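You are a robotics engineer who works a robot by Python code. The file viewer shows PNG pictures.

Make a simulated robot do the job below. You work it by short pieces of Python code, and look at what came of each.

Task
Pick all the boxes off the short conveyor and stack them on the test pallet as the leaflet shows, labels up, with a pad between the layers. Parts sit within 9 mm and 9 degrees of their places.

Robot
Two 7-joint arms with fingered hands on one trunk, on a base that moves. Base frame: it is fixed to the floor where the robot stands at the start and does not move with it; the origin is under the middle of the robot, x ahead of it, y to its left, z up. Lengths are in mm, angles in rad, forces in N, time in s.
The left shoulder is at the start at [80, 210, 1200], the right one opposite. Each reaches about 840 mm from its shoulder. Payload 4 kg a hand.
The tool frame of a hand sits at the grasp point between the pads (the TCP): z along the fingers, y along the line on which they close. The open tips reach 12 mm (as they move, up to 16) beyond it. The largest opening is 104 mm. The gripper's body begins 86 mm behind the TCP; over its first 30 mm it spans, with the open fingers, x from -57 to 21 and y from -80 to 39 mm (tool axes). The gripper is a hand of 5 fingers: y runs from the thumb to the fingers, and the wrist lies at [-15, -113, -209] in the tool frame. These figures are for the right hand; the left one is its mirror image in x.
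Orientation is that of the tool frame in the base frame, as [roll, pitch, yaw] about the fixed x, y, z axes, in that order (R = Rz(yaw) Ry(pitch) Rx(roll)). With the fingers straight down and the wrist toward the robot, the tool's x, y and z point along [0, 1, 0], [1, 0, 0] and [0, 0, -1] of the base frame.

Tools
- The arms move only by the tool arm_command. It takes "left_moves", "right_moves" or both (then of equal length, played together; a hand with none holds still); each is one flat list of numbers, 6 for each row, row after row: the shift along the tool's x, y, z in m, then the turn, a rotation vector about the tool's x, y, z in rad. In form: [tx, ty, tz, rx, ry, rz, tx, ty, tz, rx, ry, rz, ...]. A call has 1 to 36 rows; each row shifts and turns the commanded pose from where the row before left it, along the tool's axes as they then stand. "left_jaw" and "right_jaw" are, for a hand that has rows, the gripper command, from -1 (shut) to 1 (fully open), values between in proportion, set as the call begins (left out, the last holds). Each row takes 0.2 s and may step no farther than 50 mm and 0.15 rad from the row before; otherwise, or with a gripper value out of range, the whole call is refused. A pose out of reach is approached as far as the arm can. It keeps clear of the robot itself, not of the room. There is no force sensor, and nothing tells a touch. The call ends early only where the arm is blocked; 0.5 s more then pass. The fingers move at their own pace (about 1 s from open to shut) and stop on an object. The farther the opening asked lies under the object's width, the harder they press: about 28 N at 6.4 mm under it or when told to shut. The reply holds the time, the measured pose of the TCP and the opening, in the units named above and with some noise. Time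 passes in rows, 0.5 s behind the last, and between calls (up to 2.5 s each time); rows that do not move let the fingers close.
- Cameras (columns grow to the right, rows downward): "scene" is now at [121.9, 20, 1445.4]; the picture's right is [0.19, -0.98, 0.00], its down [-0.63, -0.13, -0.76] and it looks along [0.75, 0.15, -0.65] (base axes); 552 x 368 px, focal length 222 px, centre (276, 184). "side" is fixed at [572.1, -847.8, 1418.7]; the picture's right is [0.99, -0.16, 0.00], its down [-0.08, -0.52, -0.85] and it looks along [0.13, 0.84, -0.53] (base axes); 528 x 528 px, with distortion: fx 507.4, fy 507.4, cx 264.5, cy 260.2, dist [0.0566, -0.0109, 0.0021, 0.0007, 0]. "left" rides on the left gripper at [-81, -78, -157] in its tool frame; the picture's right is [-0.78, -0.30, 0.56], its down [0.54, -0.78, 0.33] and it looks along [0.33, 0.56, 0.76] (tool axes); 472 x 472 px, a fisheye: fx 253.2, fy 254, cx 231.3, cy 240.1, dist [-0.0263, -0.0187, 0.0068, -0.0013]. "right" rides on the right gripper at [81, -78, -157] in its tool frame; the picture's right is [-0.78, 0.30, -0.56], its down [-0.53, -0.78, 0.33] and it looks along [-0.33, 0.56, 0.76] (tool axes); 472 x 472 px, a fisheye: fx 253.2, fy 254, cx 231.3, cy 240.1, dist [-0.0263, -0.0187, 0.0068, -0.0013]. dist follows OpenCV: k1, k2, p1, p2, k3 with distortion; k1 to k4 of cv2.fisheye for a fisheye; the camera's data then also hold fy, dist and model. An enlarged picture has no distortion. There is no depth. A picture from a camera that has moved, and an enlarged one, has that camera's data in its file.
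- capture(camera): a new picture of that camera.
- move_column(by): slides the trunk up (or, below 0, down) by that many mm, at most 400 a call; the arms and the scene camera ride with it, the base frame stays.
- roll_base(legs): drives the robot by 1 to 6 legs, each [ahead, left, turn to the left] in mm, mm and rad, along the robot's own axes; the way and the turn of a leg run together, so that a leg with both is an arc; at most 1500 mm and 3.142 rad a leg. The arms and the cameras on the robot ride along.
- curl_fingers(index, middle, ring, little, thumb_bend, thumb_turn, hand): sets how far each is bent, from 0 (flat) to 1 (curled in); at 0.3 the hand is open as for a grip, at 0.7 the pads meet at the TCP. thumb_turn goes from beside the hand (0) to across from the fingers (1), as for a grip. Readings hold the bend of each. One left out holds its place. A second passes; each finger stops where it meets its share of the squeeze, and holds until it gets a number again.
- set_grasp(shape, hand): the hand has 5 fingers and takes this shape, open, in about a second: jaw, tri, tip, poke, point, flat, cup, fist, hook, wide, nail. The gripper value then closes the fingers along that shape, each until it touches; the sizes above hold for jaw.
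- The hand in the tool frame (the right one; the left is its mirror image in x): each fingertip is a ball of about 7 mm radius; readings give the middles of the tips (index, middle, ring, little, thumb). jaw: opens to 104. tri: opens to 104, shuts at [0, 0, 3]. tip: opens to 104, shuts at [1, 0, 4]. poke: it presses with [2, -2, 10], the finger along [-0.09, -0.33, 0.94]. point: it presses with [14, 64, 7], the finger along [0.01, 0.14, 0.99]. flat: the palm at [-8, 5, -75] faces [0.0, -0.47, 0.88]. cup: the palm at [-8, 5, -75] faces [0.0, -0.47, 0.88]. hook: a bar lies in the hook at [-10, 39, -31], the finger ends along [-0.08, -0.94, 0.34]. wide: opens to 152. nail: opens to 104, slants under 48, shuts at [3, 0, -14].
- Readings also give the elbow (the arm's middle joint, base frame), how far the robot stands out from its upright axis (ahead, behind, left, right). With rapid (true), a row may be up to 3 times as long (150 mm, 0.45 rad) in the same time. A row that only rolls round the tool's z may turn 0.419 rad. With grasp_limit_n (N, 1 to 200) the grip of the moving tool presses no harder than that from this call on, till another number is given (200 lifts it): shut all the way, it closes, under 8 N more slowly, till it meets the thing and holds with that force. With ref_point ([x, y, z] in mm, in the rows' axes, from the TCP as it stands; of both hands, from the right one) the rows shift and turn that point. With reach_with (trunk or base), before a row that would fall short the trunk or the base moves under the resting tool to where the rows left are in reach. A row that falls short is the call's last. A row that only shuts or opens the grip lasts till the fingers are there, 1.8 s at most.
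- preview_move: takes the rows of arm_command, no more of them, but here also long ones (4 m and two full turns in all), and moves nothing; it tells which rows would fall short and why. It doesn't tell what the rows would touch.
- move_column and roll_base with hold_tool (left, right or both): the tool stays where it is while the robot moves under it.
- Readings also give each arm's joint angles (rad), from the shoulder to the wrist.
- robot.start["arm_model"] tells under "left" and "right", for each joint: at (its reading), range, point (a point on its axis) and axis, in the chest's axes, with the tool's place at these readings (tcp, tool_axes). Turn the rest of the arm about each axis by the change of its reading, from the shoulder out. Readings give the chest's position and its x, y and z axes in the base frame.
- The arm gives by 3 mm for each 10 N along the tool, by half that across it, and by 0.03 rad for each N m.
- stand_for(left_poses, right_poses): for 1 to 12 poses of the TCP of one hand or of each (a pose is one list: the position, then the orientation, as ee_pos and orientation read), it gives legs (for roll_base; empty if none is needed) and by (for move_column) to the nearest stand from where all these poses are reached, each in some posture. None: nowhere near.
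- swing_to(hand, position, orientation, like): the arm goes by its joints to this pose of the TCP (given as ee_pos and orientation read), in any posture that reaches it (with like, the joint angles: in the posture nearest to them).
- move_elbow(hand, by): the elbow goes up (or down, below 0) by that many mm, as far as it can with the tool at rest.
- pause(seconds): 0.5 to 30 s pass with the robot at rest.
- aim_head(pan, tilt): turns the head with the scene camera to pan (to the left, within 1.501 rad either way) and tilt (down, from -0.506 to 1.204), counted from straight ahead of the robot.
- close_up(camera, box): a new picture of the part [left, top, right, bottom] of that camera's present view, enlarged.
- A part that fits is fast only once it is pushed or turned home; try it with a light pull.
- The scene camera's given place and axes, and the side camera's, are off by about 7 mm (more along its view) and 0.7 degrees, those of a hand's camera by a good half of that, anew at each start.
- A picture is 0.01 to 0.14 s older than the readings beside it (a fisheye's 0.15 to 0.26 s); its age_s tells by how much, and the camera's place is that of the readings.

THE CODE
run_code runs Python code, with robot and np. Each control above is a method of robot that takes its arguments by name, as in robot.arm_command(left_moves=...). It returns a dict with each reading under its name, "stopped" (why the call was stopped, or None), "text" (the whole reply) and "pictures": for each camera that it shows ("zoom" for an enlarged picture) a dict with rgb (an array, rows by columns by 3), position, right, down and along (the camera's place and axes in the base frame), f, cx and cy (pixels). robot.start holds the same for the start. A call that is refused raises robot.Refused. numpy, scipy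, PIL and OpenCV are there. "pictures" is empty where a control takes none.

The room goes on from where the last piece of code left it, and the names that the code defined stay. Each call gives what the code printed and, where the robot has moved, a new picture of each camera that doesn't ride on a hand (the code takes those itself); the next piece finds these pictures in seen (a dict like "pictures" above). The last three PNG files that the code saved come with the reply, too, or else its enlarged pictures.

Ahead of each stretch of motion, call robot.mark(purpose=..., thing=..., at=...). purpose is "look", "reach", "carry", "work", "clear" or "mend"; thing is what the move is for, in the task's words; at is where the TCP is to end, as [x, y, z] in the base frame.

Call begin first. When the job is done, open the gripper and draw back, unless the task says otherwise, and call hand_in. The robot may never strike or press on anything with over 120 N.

Request:
begin()

```text
The code runs in /workdir/runs/start0.
clock: 0.0
left_ee_pos: [304.8, 399.0, 1066.2]
left_orientation: [-3.141, 0.001, 1.57]
left_grip_width: 103.8
left_shape: jaw
left_bend: [0.3, 0.3, 0.3, 0.3, 0.3, 0.97]
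left_fingertips: [[-6.3, 58.4, 3.2], [10.7, 59.1, 4.1], [28.7, 59.9, 0.1], [42.7, 57.0, -18.9], [-0.4, -58.9, 1.9]]
left_joint angles: [-1.23, -1.161, 2.227, 2.18, 1.485, -1.684, 0.089]
left_elbow: [-25.7, 458.6, 1071.1]
right_ee_pos: [490.1, 47.8, 1059.7]
right_orientation: [-3.141, 0.002, 1.571]
right_grip_width: 103.7
right_shape: jaw
right_bend: [0.3, 0.3, 0.3, 0.3, 0.3, 0.97]
right_fingertips: [[6.8, 58.4, 2.5], [-11.0, 59.0, 4.2], [-27.9, 58.4, -0.2], [-43.0, 57.5, -18.5], [-0.1, -59.3, 1.0]]
right_joint angles: [-0.637, 0.949, -0.063, 1.609, -0.377, -2.007, 0.429]
right_elbow: [269.3, -70.0, 1008.0]
trunk travel left (down, up): [-575.0, 265.0]
robot x, y, heading: [0.6, 1.5, -0.0]
stands out: [567.0, 270.0, 525.0, 298.0]
chest position: [2.7, 2.8, 1199.7]
chest axes: [[1.0, 0.0, -0.0017], [0.0, 1.0, -0.0017], [0.0017, 0.0017, 1.0]]
head pan, tilt: [0.194, 0.702]
at 0 s; pictures: scene, side
```

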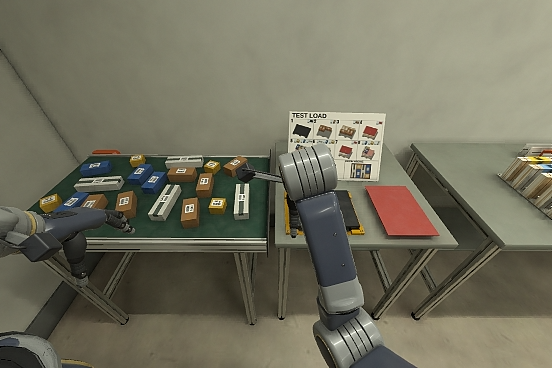

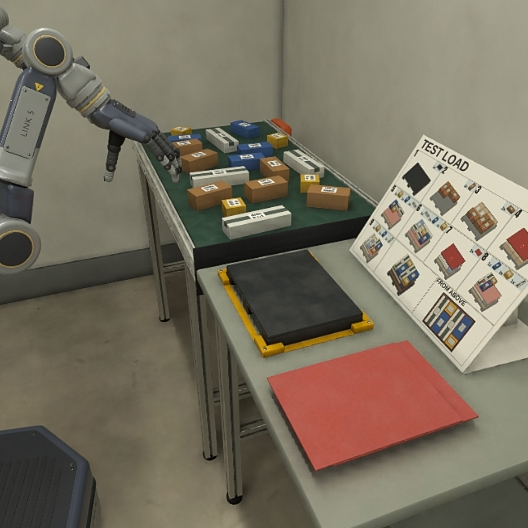

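```python
print(robot.start.keys())
print(robot.start['arm_model'])
from PIL import Image
r=robot.close_up(camera="scene", box=[285,105,390,185])
z=r['pictures']['zoom']; print({k:v for k,v in z.items() if k!='rgb'}, z['rgb'].shape)
Image.fromarray(z['rgb']).save('a.png')
r=robot.close_up(camera="side", box=[345,130,528,380])
z=r['pictures']['zoom']; print({k:v for k,v in z.items() if k!='rgb'}, z['rgb'].shape)
Image.fromarray(z['rgb']).save('b.png')
print(r['text'])
```

```text
dict_keys(['stopped', 'text', 'clock', 'left_ee_pos', 'left_orientation', 'left_grip_width', 'left_shape', 'left_bend', 'left_fingertips', 'left_joint angles', 'left_elbow', 'right_ee_pos', 'right_orientation', 'right_grip_width', 'right_shape', 'right_bend', 'right_fingertips', 'right_joint angles', 'right_elbow', 'trunk travel left (down, up)', 'robot x, y, heading', 'stands out', 'chest position', 'chest axes', 'head pan, tilt', 'pictures', 'arm_model'])
{'left': {'at': [-1.23063, -1.16047, 2.22669, 2.17957, 1.48545, -1.68494, 0.08936], 'range': [[-1.8675, 1.8675], [-1.15192, 2.16421], [-2.56563, 2.56563], [0.03491, 2.56563], [-2.86234, 2.86234], [-2.00713, 2.00713], [-3.00197, 3.00197]], 'point': [[77.8, 207.9, 70.6], [78.0, 208.0, 0.6], [50.5, 285.9, -35.2], [-26.9, 457.7, -130.0], [39.6, 429.2, -63.9], [186.5, 410.7, 76.5], [228.8, 410.9, 20.7]], 'axis': [[-0.0017, -0.0017, 1.0], [-0.9427, -0.3337, -0.0022], [0.3053, -0.8651, 0.398], [0.6817, -0.0932, -0.7257], [-0.7201, 0.0903, -0.688], [-0.0711, -0.9959, -0.0563], [-0.6037, -0.002, 0.7972]], 'slides': [False, False, False, False, False, False, False], 'tcp': [300.5, 396.3, -132.5], 'tool_axes': [[0.0, 1.0, 0.0024], [1.0, 0.0, 0.0024], [0.0024, 0.0024, -1.0]]}, 'right': {'at': [-0.63705, 0.95016, -0.06301, 1.60954, -0.37734, -2.00695, 0.429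], 'range': [[-1.8675, 1.8675], [-1.15192, 2.16421], [-2.56563, 2.56563], [0.03491, 2.56563], [-2.86234, 2.86234], [-2.00713, 2.00713], [-3.00197, 3.00197]], 'point': [[77.8, -212.1, 69.9], [78.0, -212.0, -0.1], [136.9, -168.4, -52.3], [265.9, -74.4, -190.3], [291.1, -48.4, -99.1], [373.1, 28.2, 71.2], [415.3, 28.3, 15.4]], 'axis': [[0.0017, 0.0017, -1.0], [0.5948, -0.8039, -0.0003], [0.655, 0.4848, -0.5796], [0.623, -0.7806, 0.051], [0.4019, 0.3754, 0.8352], [0.3319, -0.9098, 0.2492], [0.6037, 0.0018, -0.7972]], 'slides': [False, False, False, False, False, False, False], 'tcp': [487.0, 43.6, -137.7], 'tool_axes': [[-0.0003, 1.0, 0.002], [1.0, 0.0003, 0.0024], [0.0024, 0.002, -1.0]]}}
{'position': array([ 121.9,   20. , 1445.4]), 'right': array([ 0.1927, -0.9813,  0.0013]), 'down': array([-0.6349, -0.1257, -0.7623]), 'along': array([ 0.7482,  0.1461, -0.6472]), 'f': 1020.3, 'cx': -6.9, 'cy': 363.4, 'age_s': 0.027} (368, 552, 3)
{'position': array([ 572.1, -847.8, 1418.7]), 'right': array([ 0.9874, -0.1584,  0.    ]), 'down': array([-0.0841, -0.5246, -0.8472]), 'along': array([ 0.1342,  0.8365, -0.5313]), 'f': 1076.6, 'cx': -33.1, 'cy': 275.3, 'age_s': 0.048} (528, 528, 3)
2.12 times; it has an f, cx and cy of its own
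at 0 s; pictures: a.png, b.png
```

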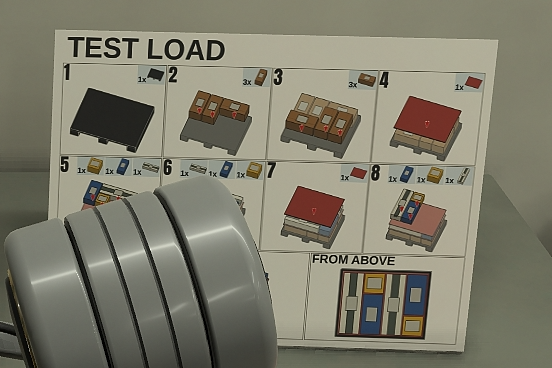

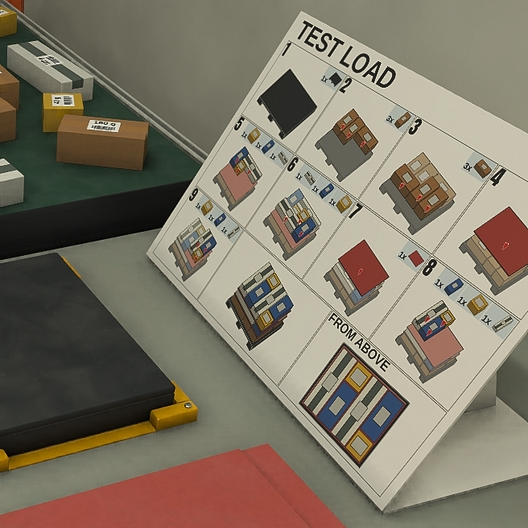

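```python
import cv2
def zoom(cam,box):
    r=robot.close_up(camera=cam, box=[int(b) for b in box]); return r['pictures']['zoom']
def save(im,name,s=1):
    if isinstance(im,dict): im=im['rgb']
    if s!=1: im=cv2.resize(im,None,fx=s,fy=s,interpolation=cv2.INTER_CUBIC)
    Image.fromarray(im).save(name)
a=zoom('scene',[288,118,348,158]); b=zoom('scene',[330,118,390,158]); c=zoom('scene',[330,143,390,183])
save(a,'a.png',2);save(b,'b.png',2);save(c,'c.png',2)
print(a['f'])
```

```text
2040.7
at 0 s; pictures: a.png, b.png, c.png
```

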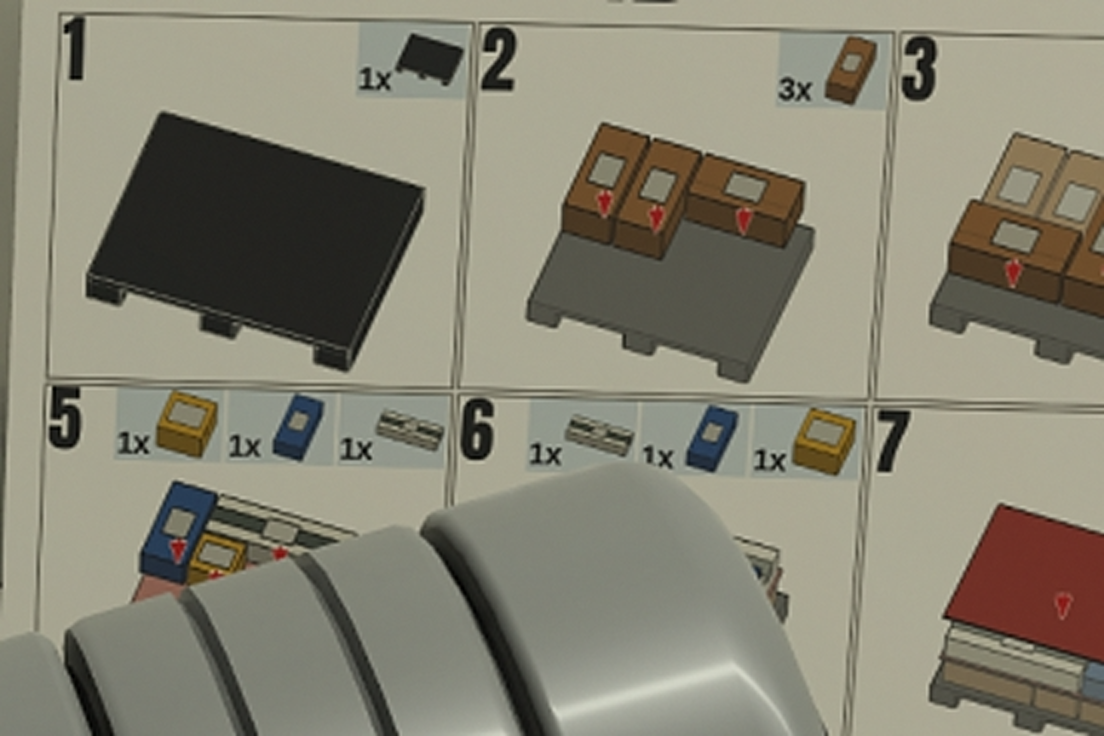

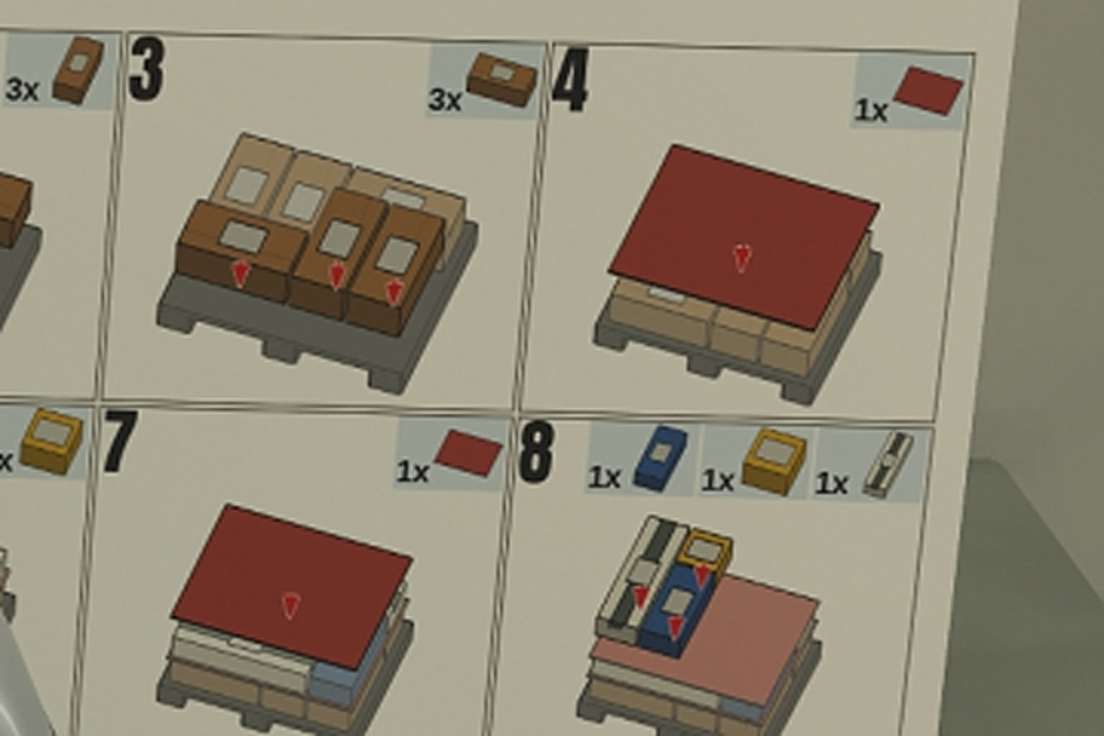

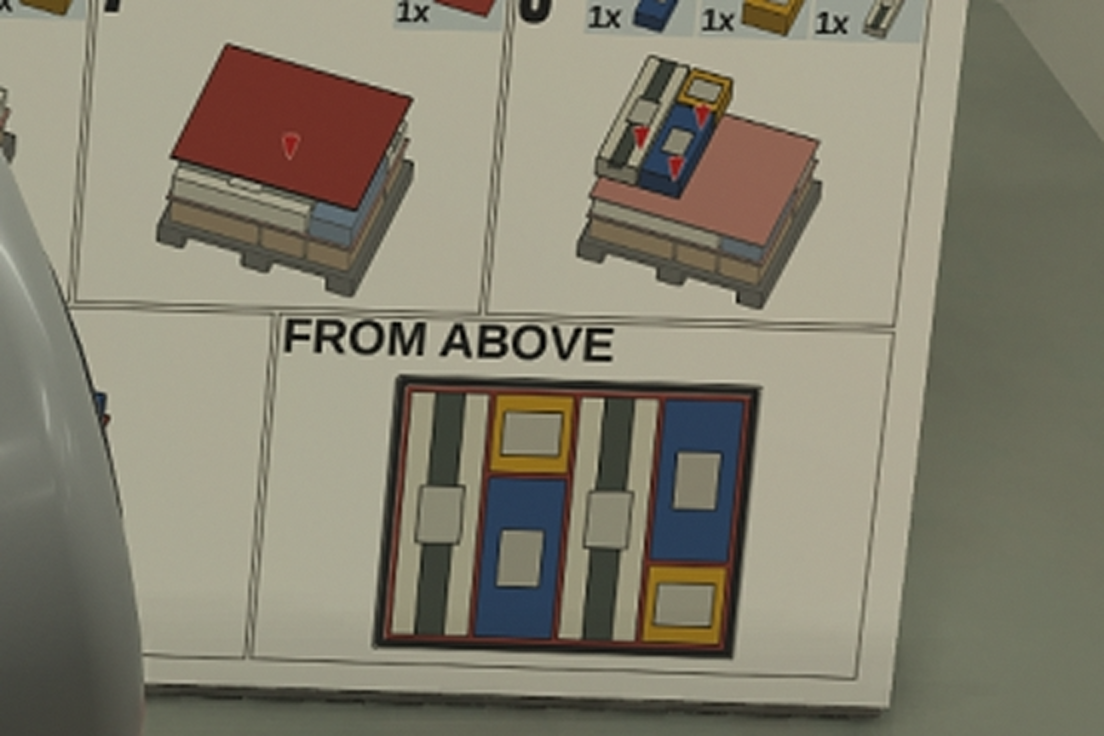

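```python
a=zoom('side',[362,180,442,260]); b=zoom('side',[355,220,435,300]); c=zoom('side',[415,275,495,355])
print(a['f'])
save(a,'a.png',2);save(b,'b.png',2);save(c,'c.png',2)
```

```text
3356.9
at 0 s; pictures: a.png, b.png, c.png
```

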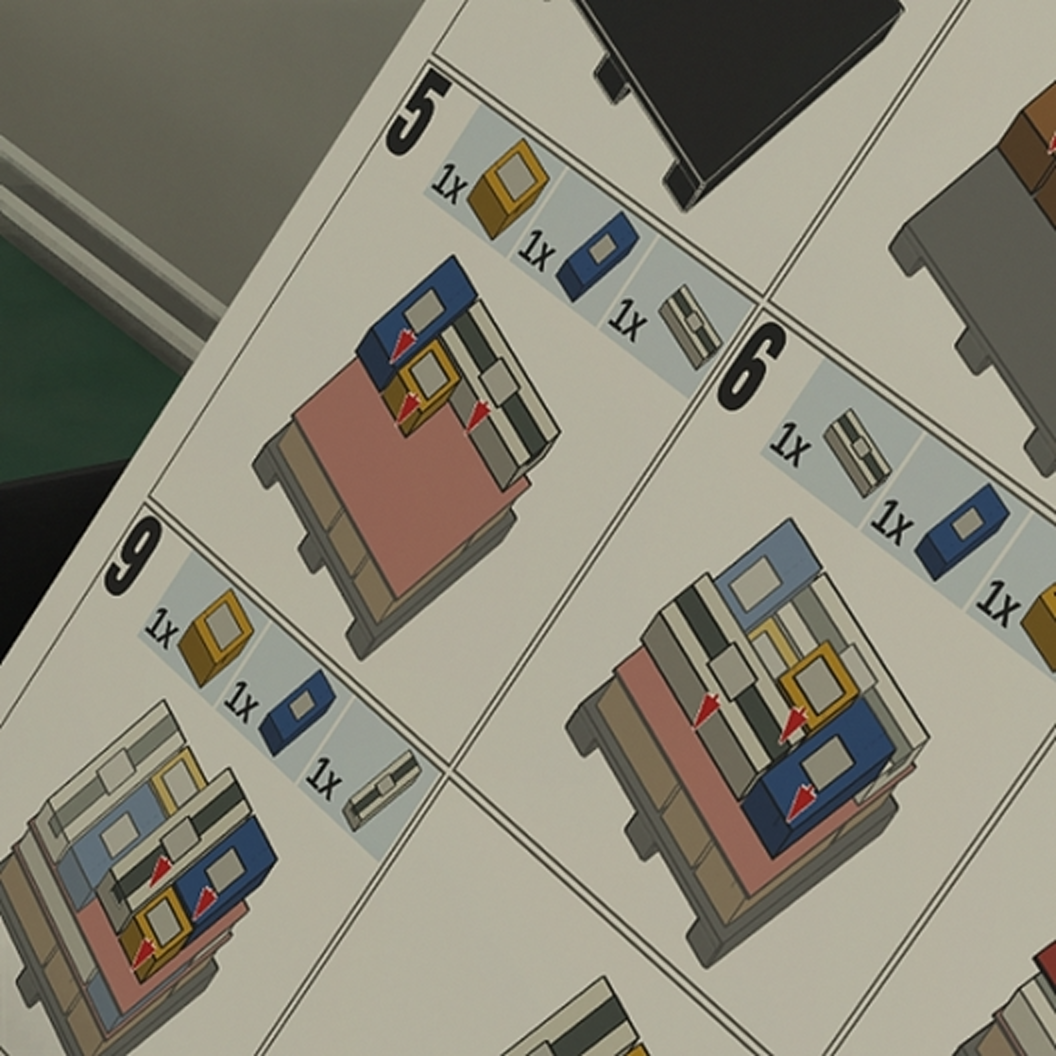

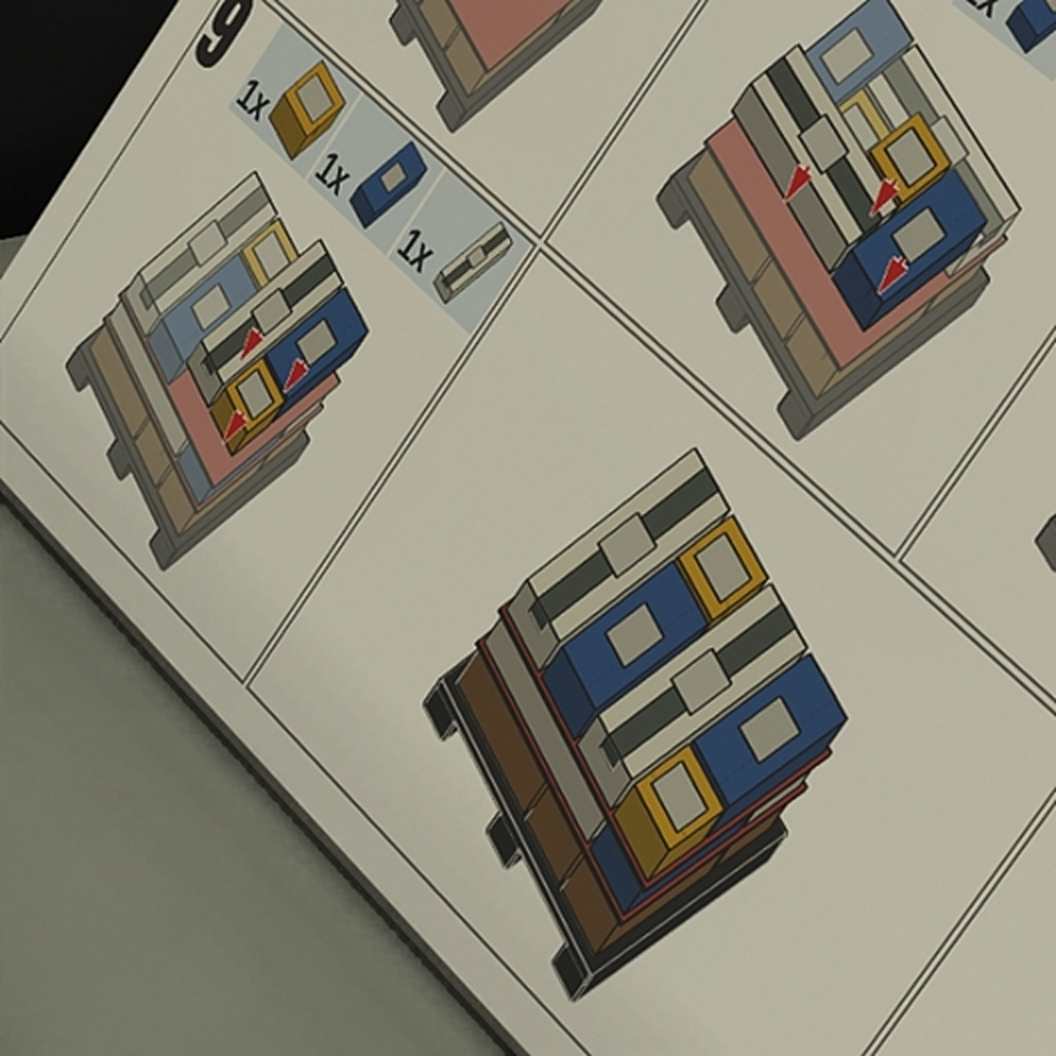

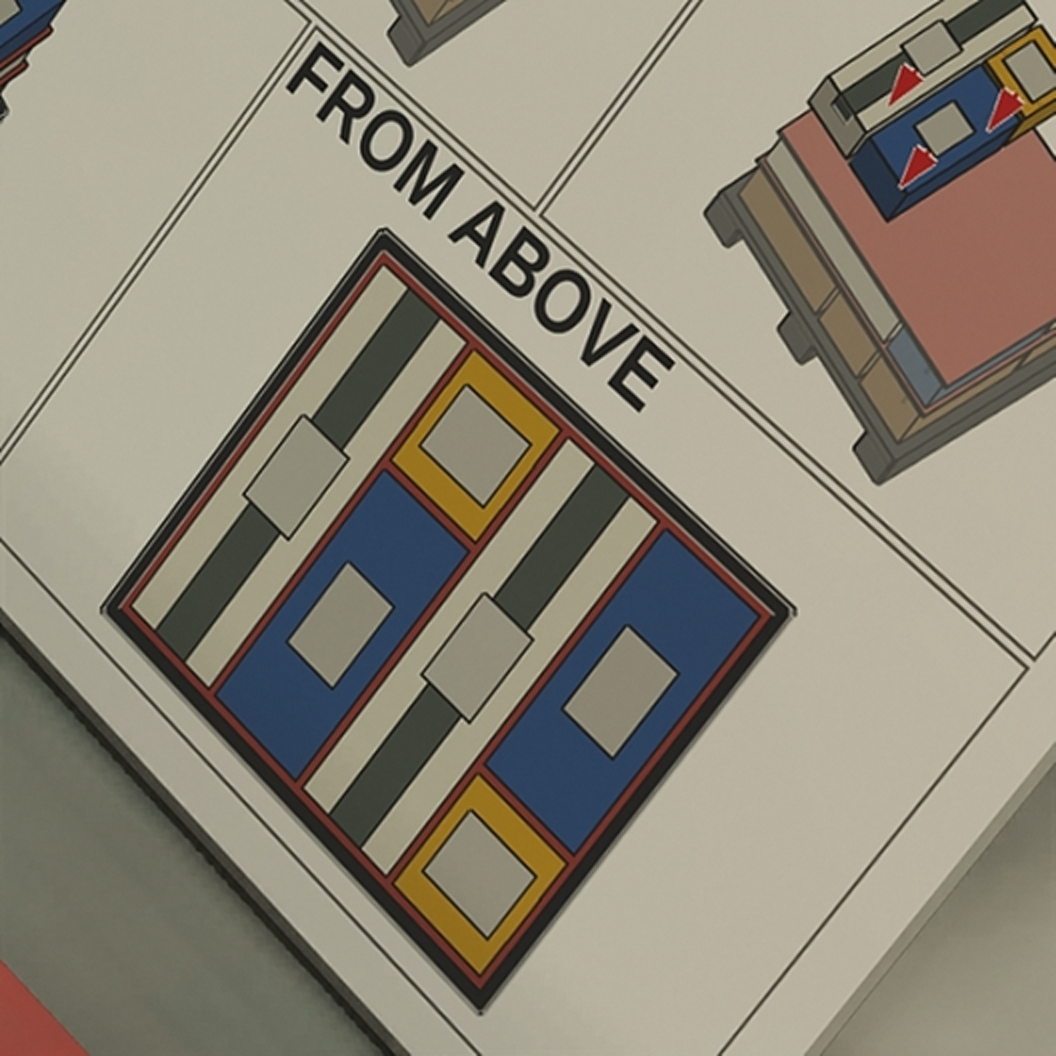

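```python
a=zoom('scene',[20,130,280,260]); b=zoom('side',[140,100,380,260]); c=zoom('side',[195,235,495,495])
save(a,'a.png',2);save(b,'b.png',2);save(c,'c.png',2)
```

```text
at 0 s; pictures: a.png, b.png, c.png
```

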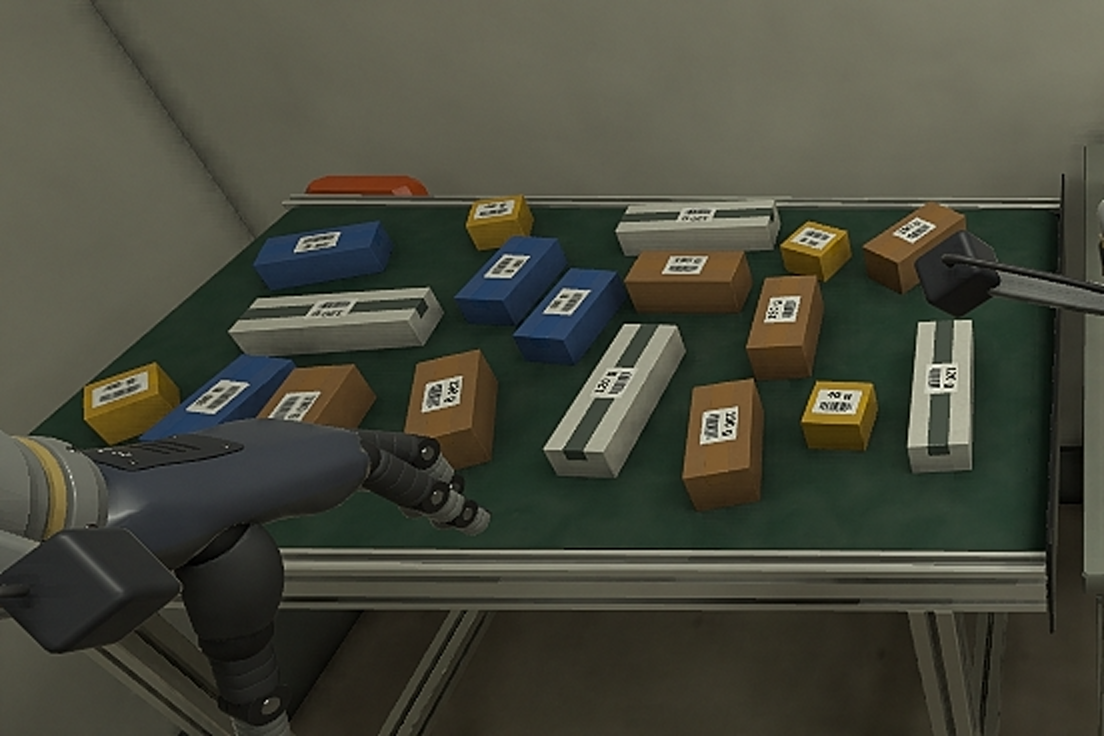

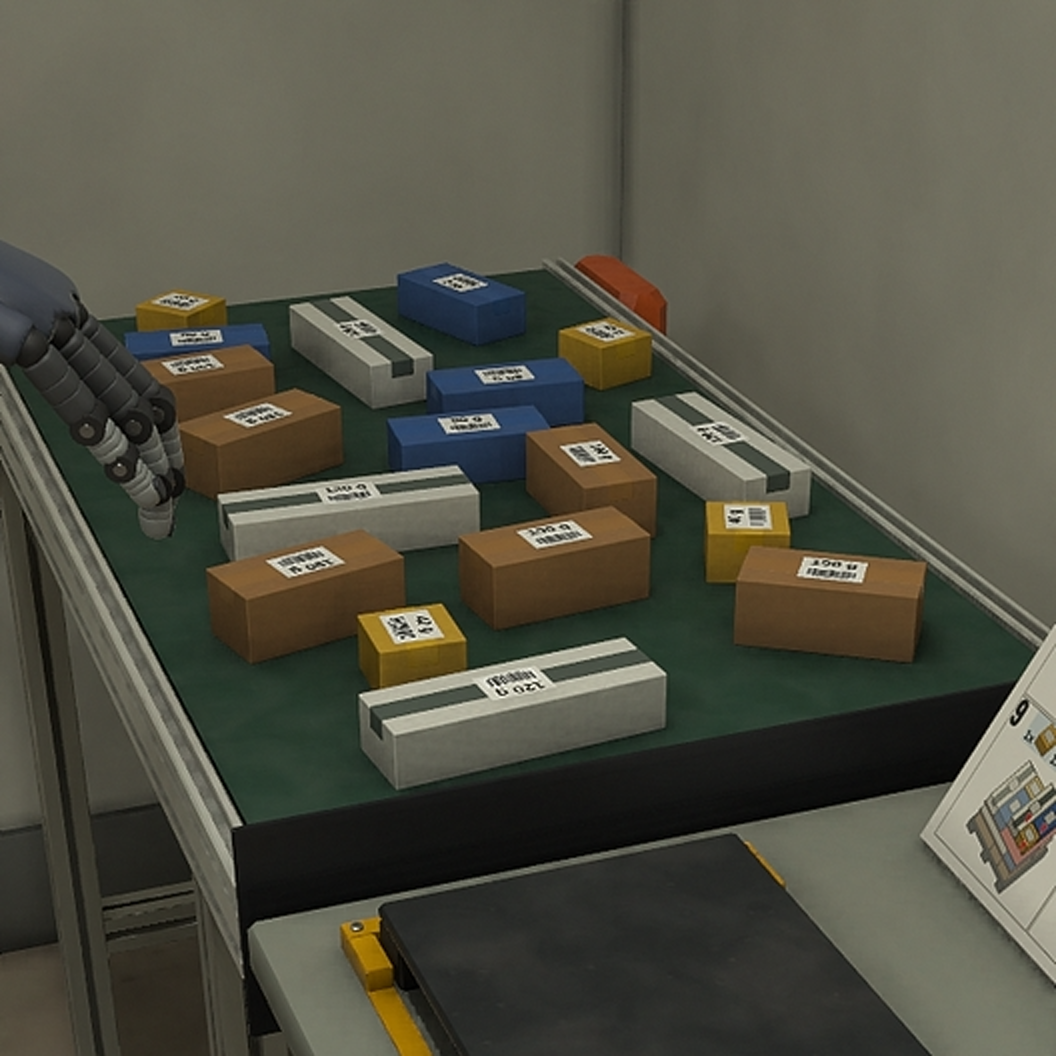

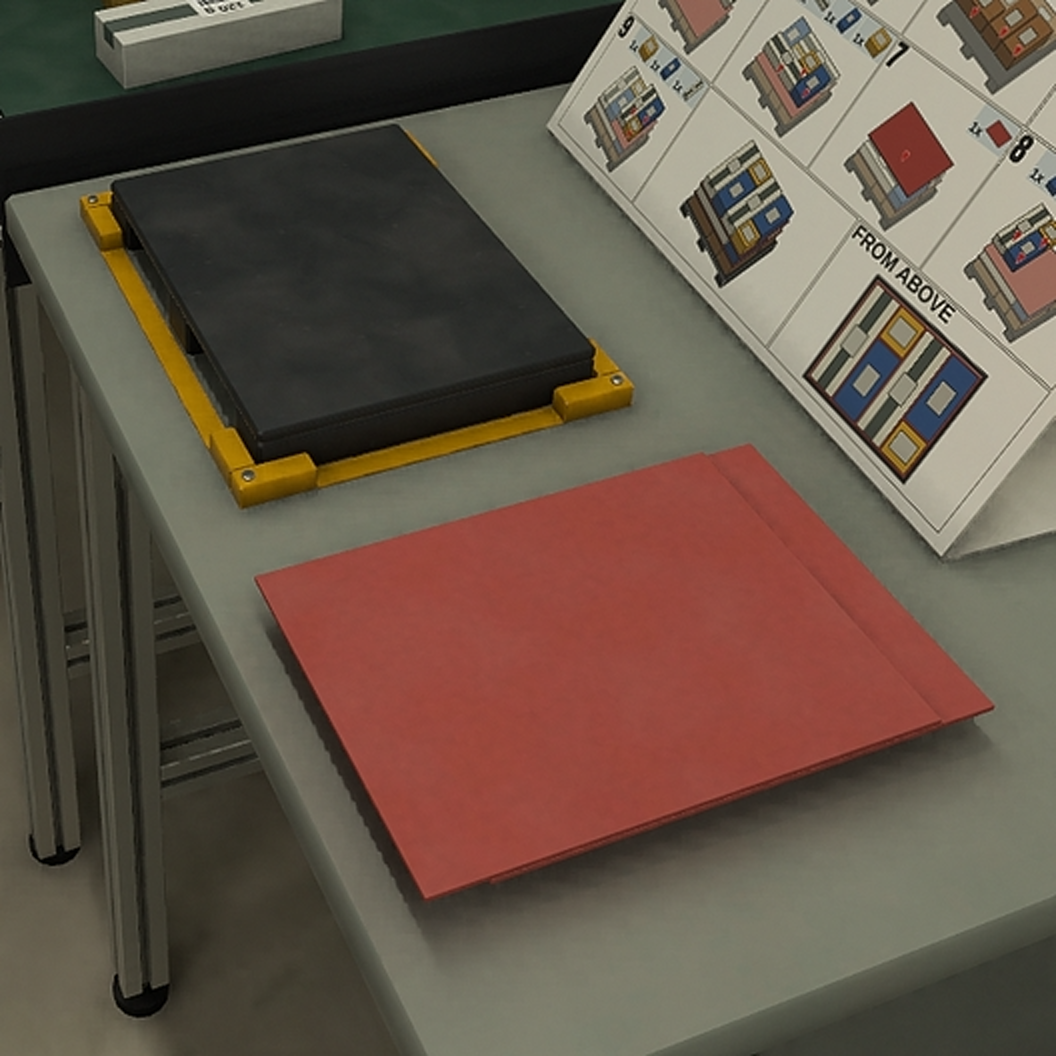

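```python
import time, os
print(os.getcwd())
from scipy.spatial.transform import Rotation as Rot
from scipy.optimize import least_squares
np.set_printoptions(precision=3,suppress=True,linewidth=160)
for k,v in robot.start['pictures'].items(): print(k,{a:b for a,b in v.items() if a!='rgb'})
def camR(p):
    M=np.array([p['right'],p['down'],p['along']],float).T
    U,_,Vt=np.linalg.svd(M); return U@Vt
def mosaic(cam,box,scale=6):
    # pinhole mosaic at 'scale' times native focal length
    base=robot.start['pictures'][cam]; H,W=base['rgb'].shape[:2]
    tw,th=W/scale*0.97,H/scale*0.97
    tiles=[]
    nx=int(np.ceil((box[2]-box[0])/(tw*0.9))); ny=int(np.ceil((box[3]-box[1])/(th*0.9)))
    for x in np.linspace(box[0],box[2]-tw,max(nx,1)):
        for y in np.linspace(box[1],box[3]-th,max(ny,1)):
            tiles.append(zoom(cam,[x,y,x+tw,y+th]))
    return tiles
t=time.time()
a=zoom('scene',[30,150,110,200]); print({k:v for k,v in a.items() if k!='rgb'}); print(time.time()-t)
a=zoom('scene',[200,150,280,200]); print({k:v for k,v in a.items() if k!='rgb'})
a=zoom('side',[140,100,220,180]); print({k:v for k,v in a.items() if k!='rgb'})
print([m for m in dir(robot) if not m.startswith('_')])
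```

```text
/workdir/runs/start0
scene {'position': array([ 121.9,   20. , 1445.4]), 'right': array([ 0.193, -0.981,  0.001]), 'down': array([-0.635, -0.126, -0.762]), 'along': array([ 0.748,  0.146, -0.647]), 'f': 221.8, 'cx': 276.0, 'cy': 184.0, 'age_s': 0.027}
right {'position': array([ 413.5,  127.9, 1216.5]), 'right': array([ 0.298, -0.775,  0.558]), 'down': array([-0.777, -0.536, -0.33 ]), 'along': array([ 0.555, -0.335, -0.761]), 'f': 253.2, 'cx': 231.3, 'cy': 240.1, 'fy': 254.0, 'dist': array([-0.026, -0.019,  0.007, -0.001]), 'model': 'fisheye', 'age_s': 0.25}
left {'position': array([ 226.2,  319.5, 1222.7]), 'right': array([-0.297, -0.777, -0.555]), 'down': array([-0.777,  0.535, -0.333]), 'along': array([ 0.555,  0.333, -0.762]), 'f': 253.2, 'cx': 231.3, 'cy': 240.1, 'fy': 254.0, 'dist': array([-0.026, -0.019,  0.007, -0.001]), 'model': 'fisheye', 'age_s': 0.183}
side {'position': array([ 572.1, -847.8, 1418.7]), 'right': array([ 0.987, -0.158,  0.   ]), 'down': array([-0.084, -0.525, -0.847]), 'along': array([ 0.134,  0.837, -0.531]), 'f': 507.4, 'cx': 264.5, 'cy': 260.2, 'fy': 507.4, 'dist': array([ 0.057, -0.011,  0.002,  0.001,  0.   ]), 'model': 'radial', 'age_s': 0.048}
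{'position': array([ 121.9,   20. , 1445.4]), 'right': array([ 0.193, -0.981,  0.001]), 'down': array([-0.635, -0.126, -0.762]), 'along': array([ 0.748,  0.146, -0.647]), 'f': 1530.5, 'cx': 1697.4, 'cy': 246.1, 'age_s': 0.027}
1.1951172351837158
{'position': array([ 121.9,   20. , 1445.4]), 'right': array([ 0.193, -0.981,  0.001]), 'down': array([-0.635, -0.126, -0.762]), 'along': array([ 0.748,  0.146, -0.647]), 'f': 1530.5, 'cx': 524.4, 'cy': 246.1, 'age_s': 0.027}
{'position': array([ 572.1, -847.8, 1418.7]), 'right': array([ 0.987, -0.158,  0.   ]), 'down': array([-0.084, -0.525, -0.847]), 'along': array([ 0.134,  0.837, -0.531]), 'f': 3360.4, 'cx': 821.5, 'cy': 1057.3, 'age_s': 0.048}
['Refused', 'start']
at 0 s; pictures: 013_zoom.png, 014_zoom.png, 015_zoom.png
```

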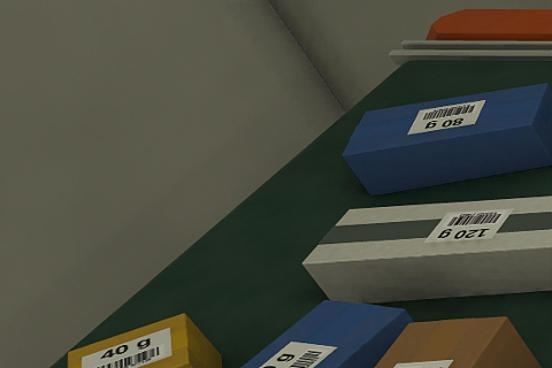

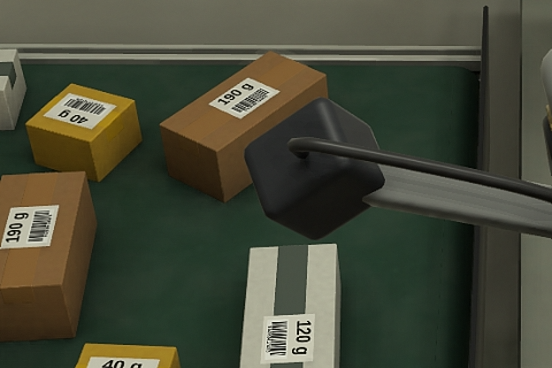

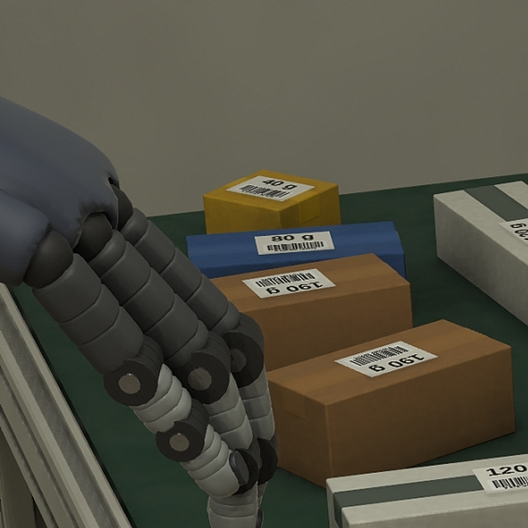

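```python
NAT={'scene':(552,368,221.8,276.,184.),'side':(528,528,507.4,264.5,260.2),'left':(472,472,253.2,231.3,240.1),'right':(472,472,253.2,231.3,240.1)}
class Cam:
    def __init__(s,img,pos,R,f,cx,cy,name=''):
        s.img=img; s.pos=np.array(pos,float); s.R=np.array(R,float); s.f=f; s.cx=cx; s.cy=cy; s.name=name
        s.pos0=s.pos.copy(); s.R0=s.R.copy()
    def proj(s,P):
        q=(np.asarray(P,float)-s.pos)@s.R
        return np.stack([s.cx+s.f*q[...,0]/q[...,2], s.cy+s.f*q[...,1]/q[...,2]],-1)
    def ray(s,uv):
        uv=np.asarray(uv,float)
        d=np.stack([(uv[...,0]-s.cx)/s.f,(uv[...,1]-s.cy)/s.f,np.ones(uv.shape[:-1])],-1)@s.R.T
        return d/np.linalg.norm(d,axis=-1,keepdims=True)
    def onz(s,uv,z):
        d=s.ray(uv); t=(z-s.pos[2])/d[...,2]; return s.pos+d*t[...,None]
    def corr(s,c):
        # c: 3 shift (cam axes), 3 rotvec (cam axes)
        s.pos=s.pos0+s.R0@np.array(c[:3]); s.R=s.R0@Rot.from_rotvec(c[3:6]).as_matrix(); return s
def zcam(z,name=''): return Cam(z['rgb'],z['position'],camR(z),z['f'],z['cx'],z['cy'],name)
def mosaic(cam,box,scale=6):
    W,H,f0,cx0,cy0=NAT[cam]
    tw,th=int(W/scale),int(H/scale)
    nx=int(np.ceil(max(box[2]-box[0]-tw,0)/(tw*0.88)))+1; ny=int(np.ceil(max(box[3]-box[1]-th,0)/(th*0.88)))+1
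    F=f0*scale; CX=(cx0-box[0])*scale; CY=(cy0-box[1])*scale
    Wm,Hm=int((box[2]-box[0])*scale),int((box[3]-box[1])*scale)
    acc=np.zeros((Hm,Wm,3),np.float32); wt=np.zeros((Hm,Wm),np.float32); R=None
    for x in np.linspace(box[0],max(box[2]-tw,box[0]),nx):
        for y in np.linspace(box[1],max(box[3]-th,box[1]),ny):
            x=int(round(x)); y=int(round(y))
            z=zoom(cam,[x,y,min(x+tw,W),min(y+th,H)])
            if R is None: R=camR(z); pos=z['position']
            Kt=np.array([[z['f'],0,z['cx']],[0,z['f'],z['cy']],[0,0,1]]); Km=np.array([[F,0,CX],[0,F,CY],[0,0,1]])
            Hh=Km@R.T@camR(z)@np.linalg.inv(Kt)
            h,w=z['rgb'].shape[:2]
            wx=np.minimum(np.arange(w),np.arange(w)[::-1]); wy=np.minimum(np.arange(h),np.arange(h)[::-1])
            ww=np.clip(np.minimum(wx[None,:],wy[:,None])-1,0,20).astype(np.float32)
            acc+=cv2.warpPerspective(z['rgb'].astype(np.float32)*ww[...,None],Hh,(Wm,Hm)); wt+=cv2.warpPerspective(ww,Hh,(Wm,Hm))
    img=np.clip(acc/np.maximum(wt,1e-3)[...,None],0,255).astype(np.uint8)
    return Cam(img,pos,R,F,CX,CY,cam)
t=time.time()
S0=mosaic('scene',[20,105,470,260]); print(time.time()-t)
D0=mosaic('side',[90,100,528,490]); print(time.time()-t)
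save(S0.img,'a.png',0.6); save(D0.img,'b.png',0.5)
print(S0.img.shape,D0.img.shape)
```

```text
17.762444019317627
64.17889857292175
(930, 2700, 3) (2340, 2628, 3)
at 0 s; pictures: a.png, b.png
```

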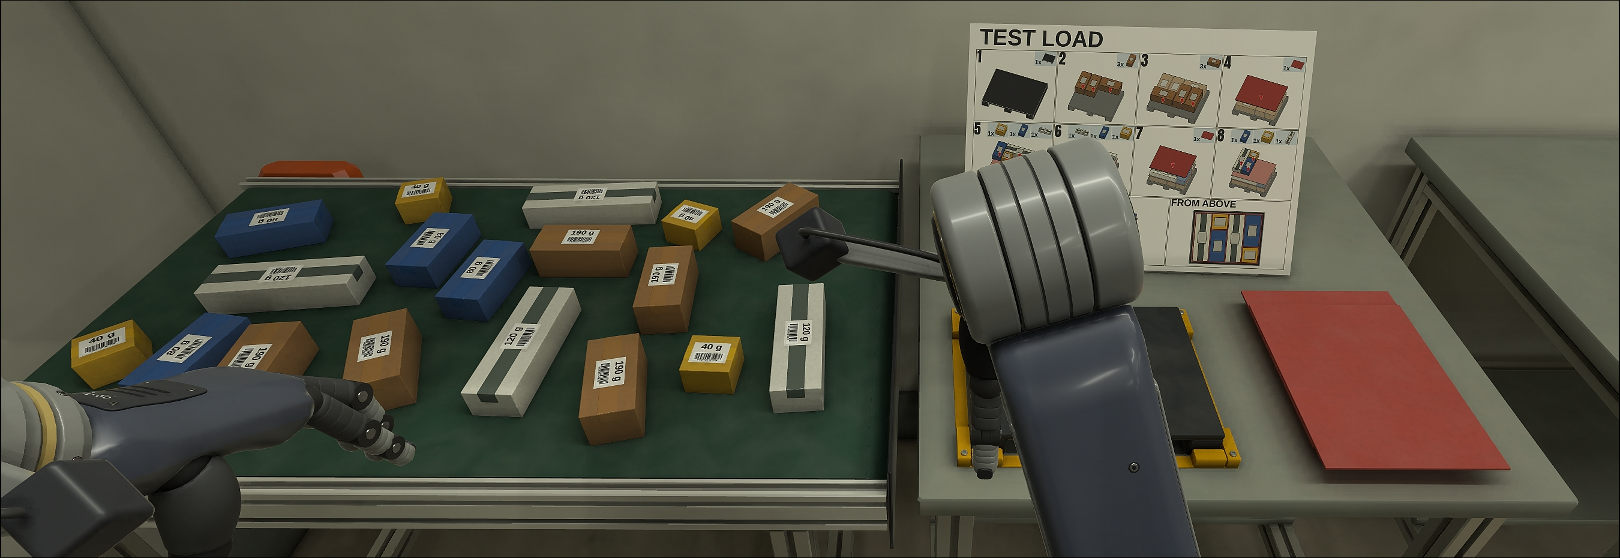

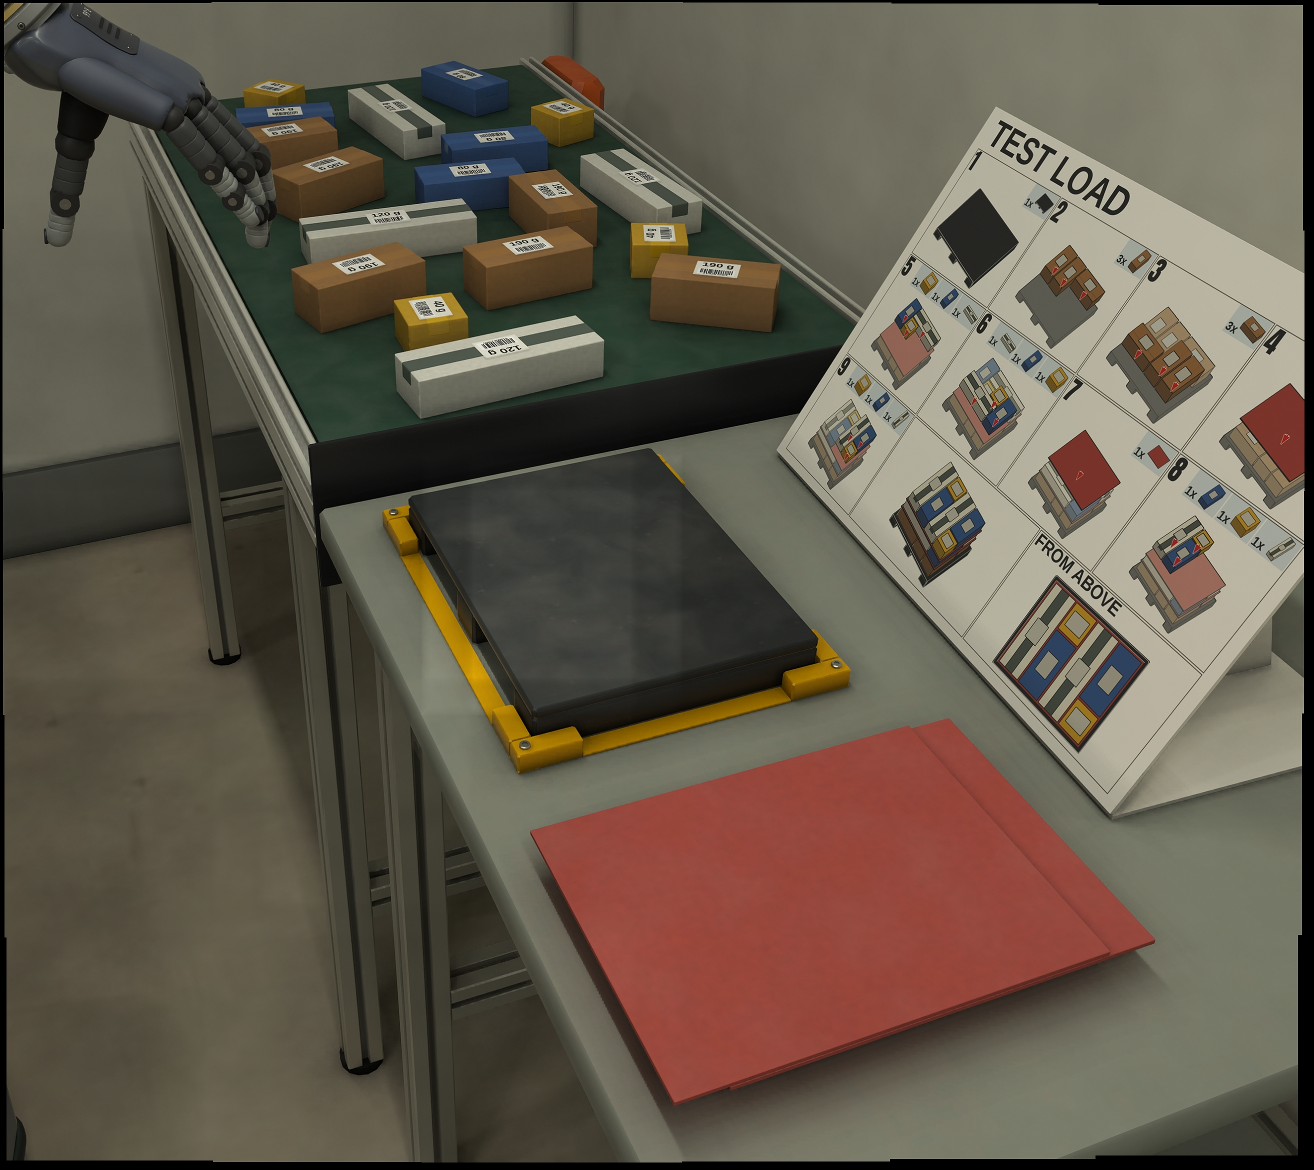

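```python
import pickle
pickle.dump({'S0':S0.__dict__,'D0':D0.__dict__},open('m0.pkl','wb'))
l=robot.capture(camera='left')['pictures']['left']; r=robot.capture(camera='right')['pictures']['right']
save(np.hstack([l['rgb'],r['rgb']]),'a.png',1.7)
z=zoom('right',[100,100,300,300]); print({k:v for k,v in z.items() if k!='rgb'}); save(z,'b.png',1.5)
z=zoom('right',[250,50,450,250]); print({k:v for k,v in z.items() if k!='rgb'}); save(z,'c.png',1.5)
```

```text
{'position': array([ 413.5,  127.9, 1216.5]), 'right': array([ 0.298, -0.775,  0.558]), 'down': array([-0.777, -0.536, -0.33 ]), 'along': array([ 0.555, -0.335, -0.761]), 'f': 478.8, 'cx': 320.0, 'cy': 341.8, 'age_s': 0.25}
{'position': array([ 413.5,  127.9, 1216.5]), 'right': array([ 0.298, -0.775,  0.558]), 'down': array([-0.777, -0.536, -0.33 ]), 'along': array([ 0.555, -0.335, -0.761]), 'f': 214.5, 'cx': 11.8, 'cy': 459.8, 'age_s': 0.25}
at 0 s; pictures: a.png, b.png, c.png
```

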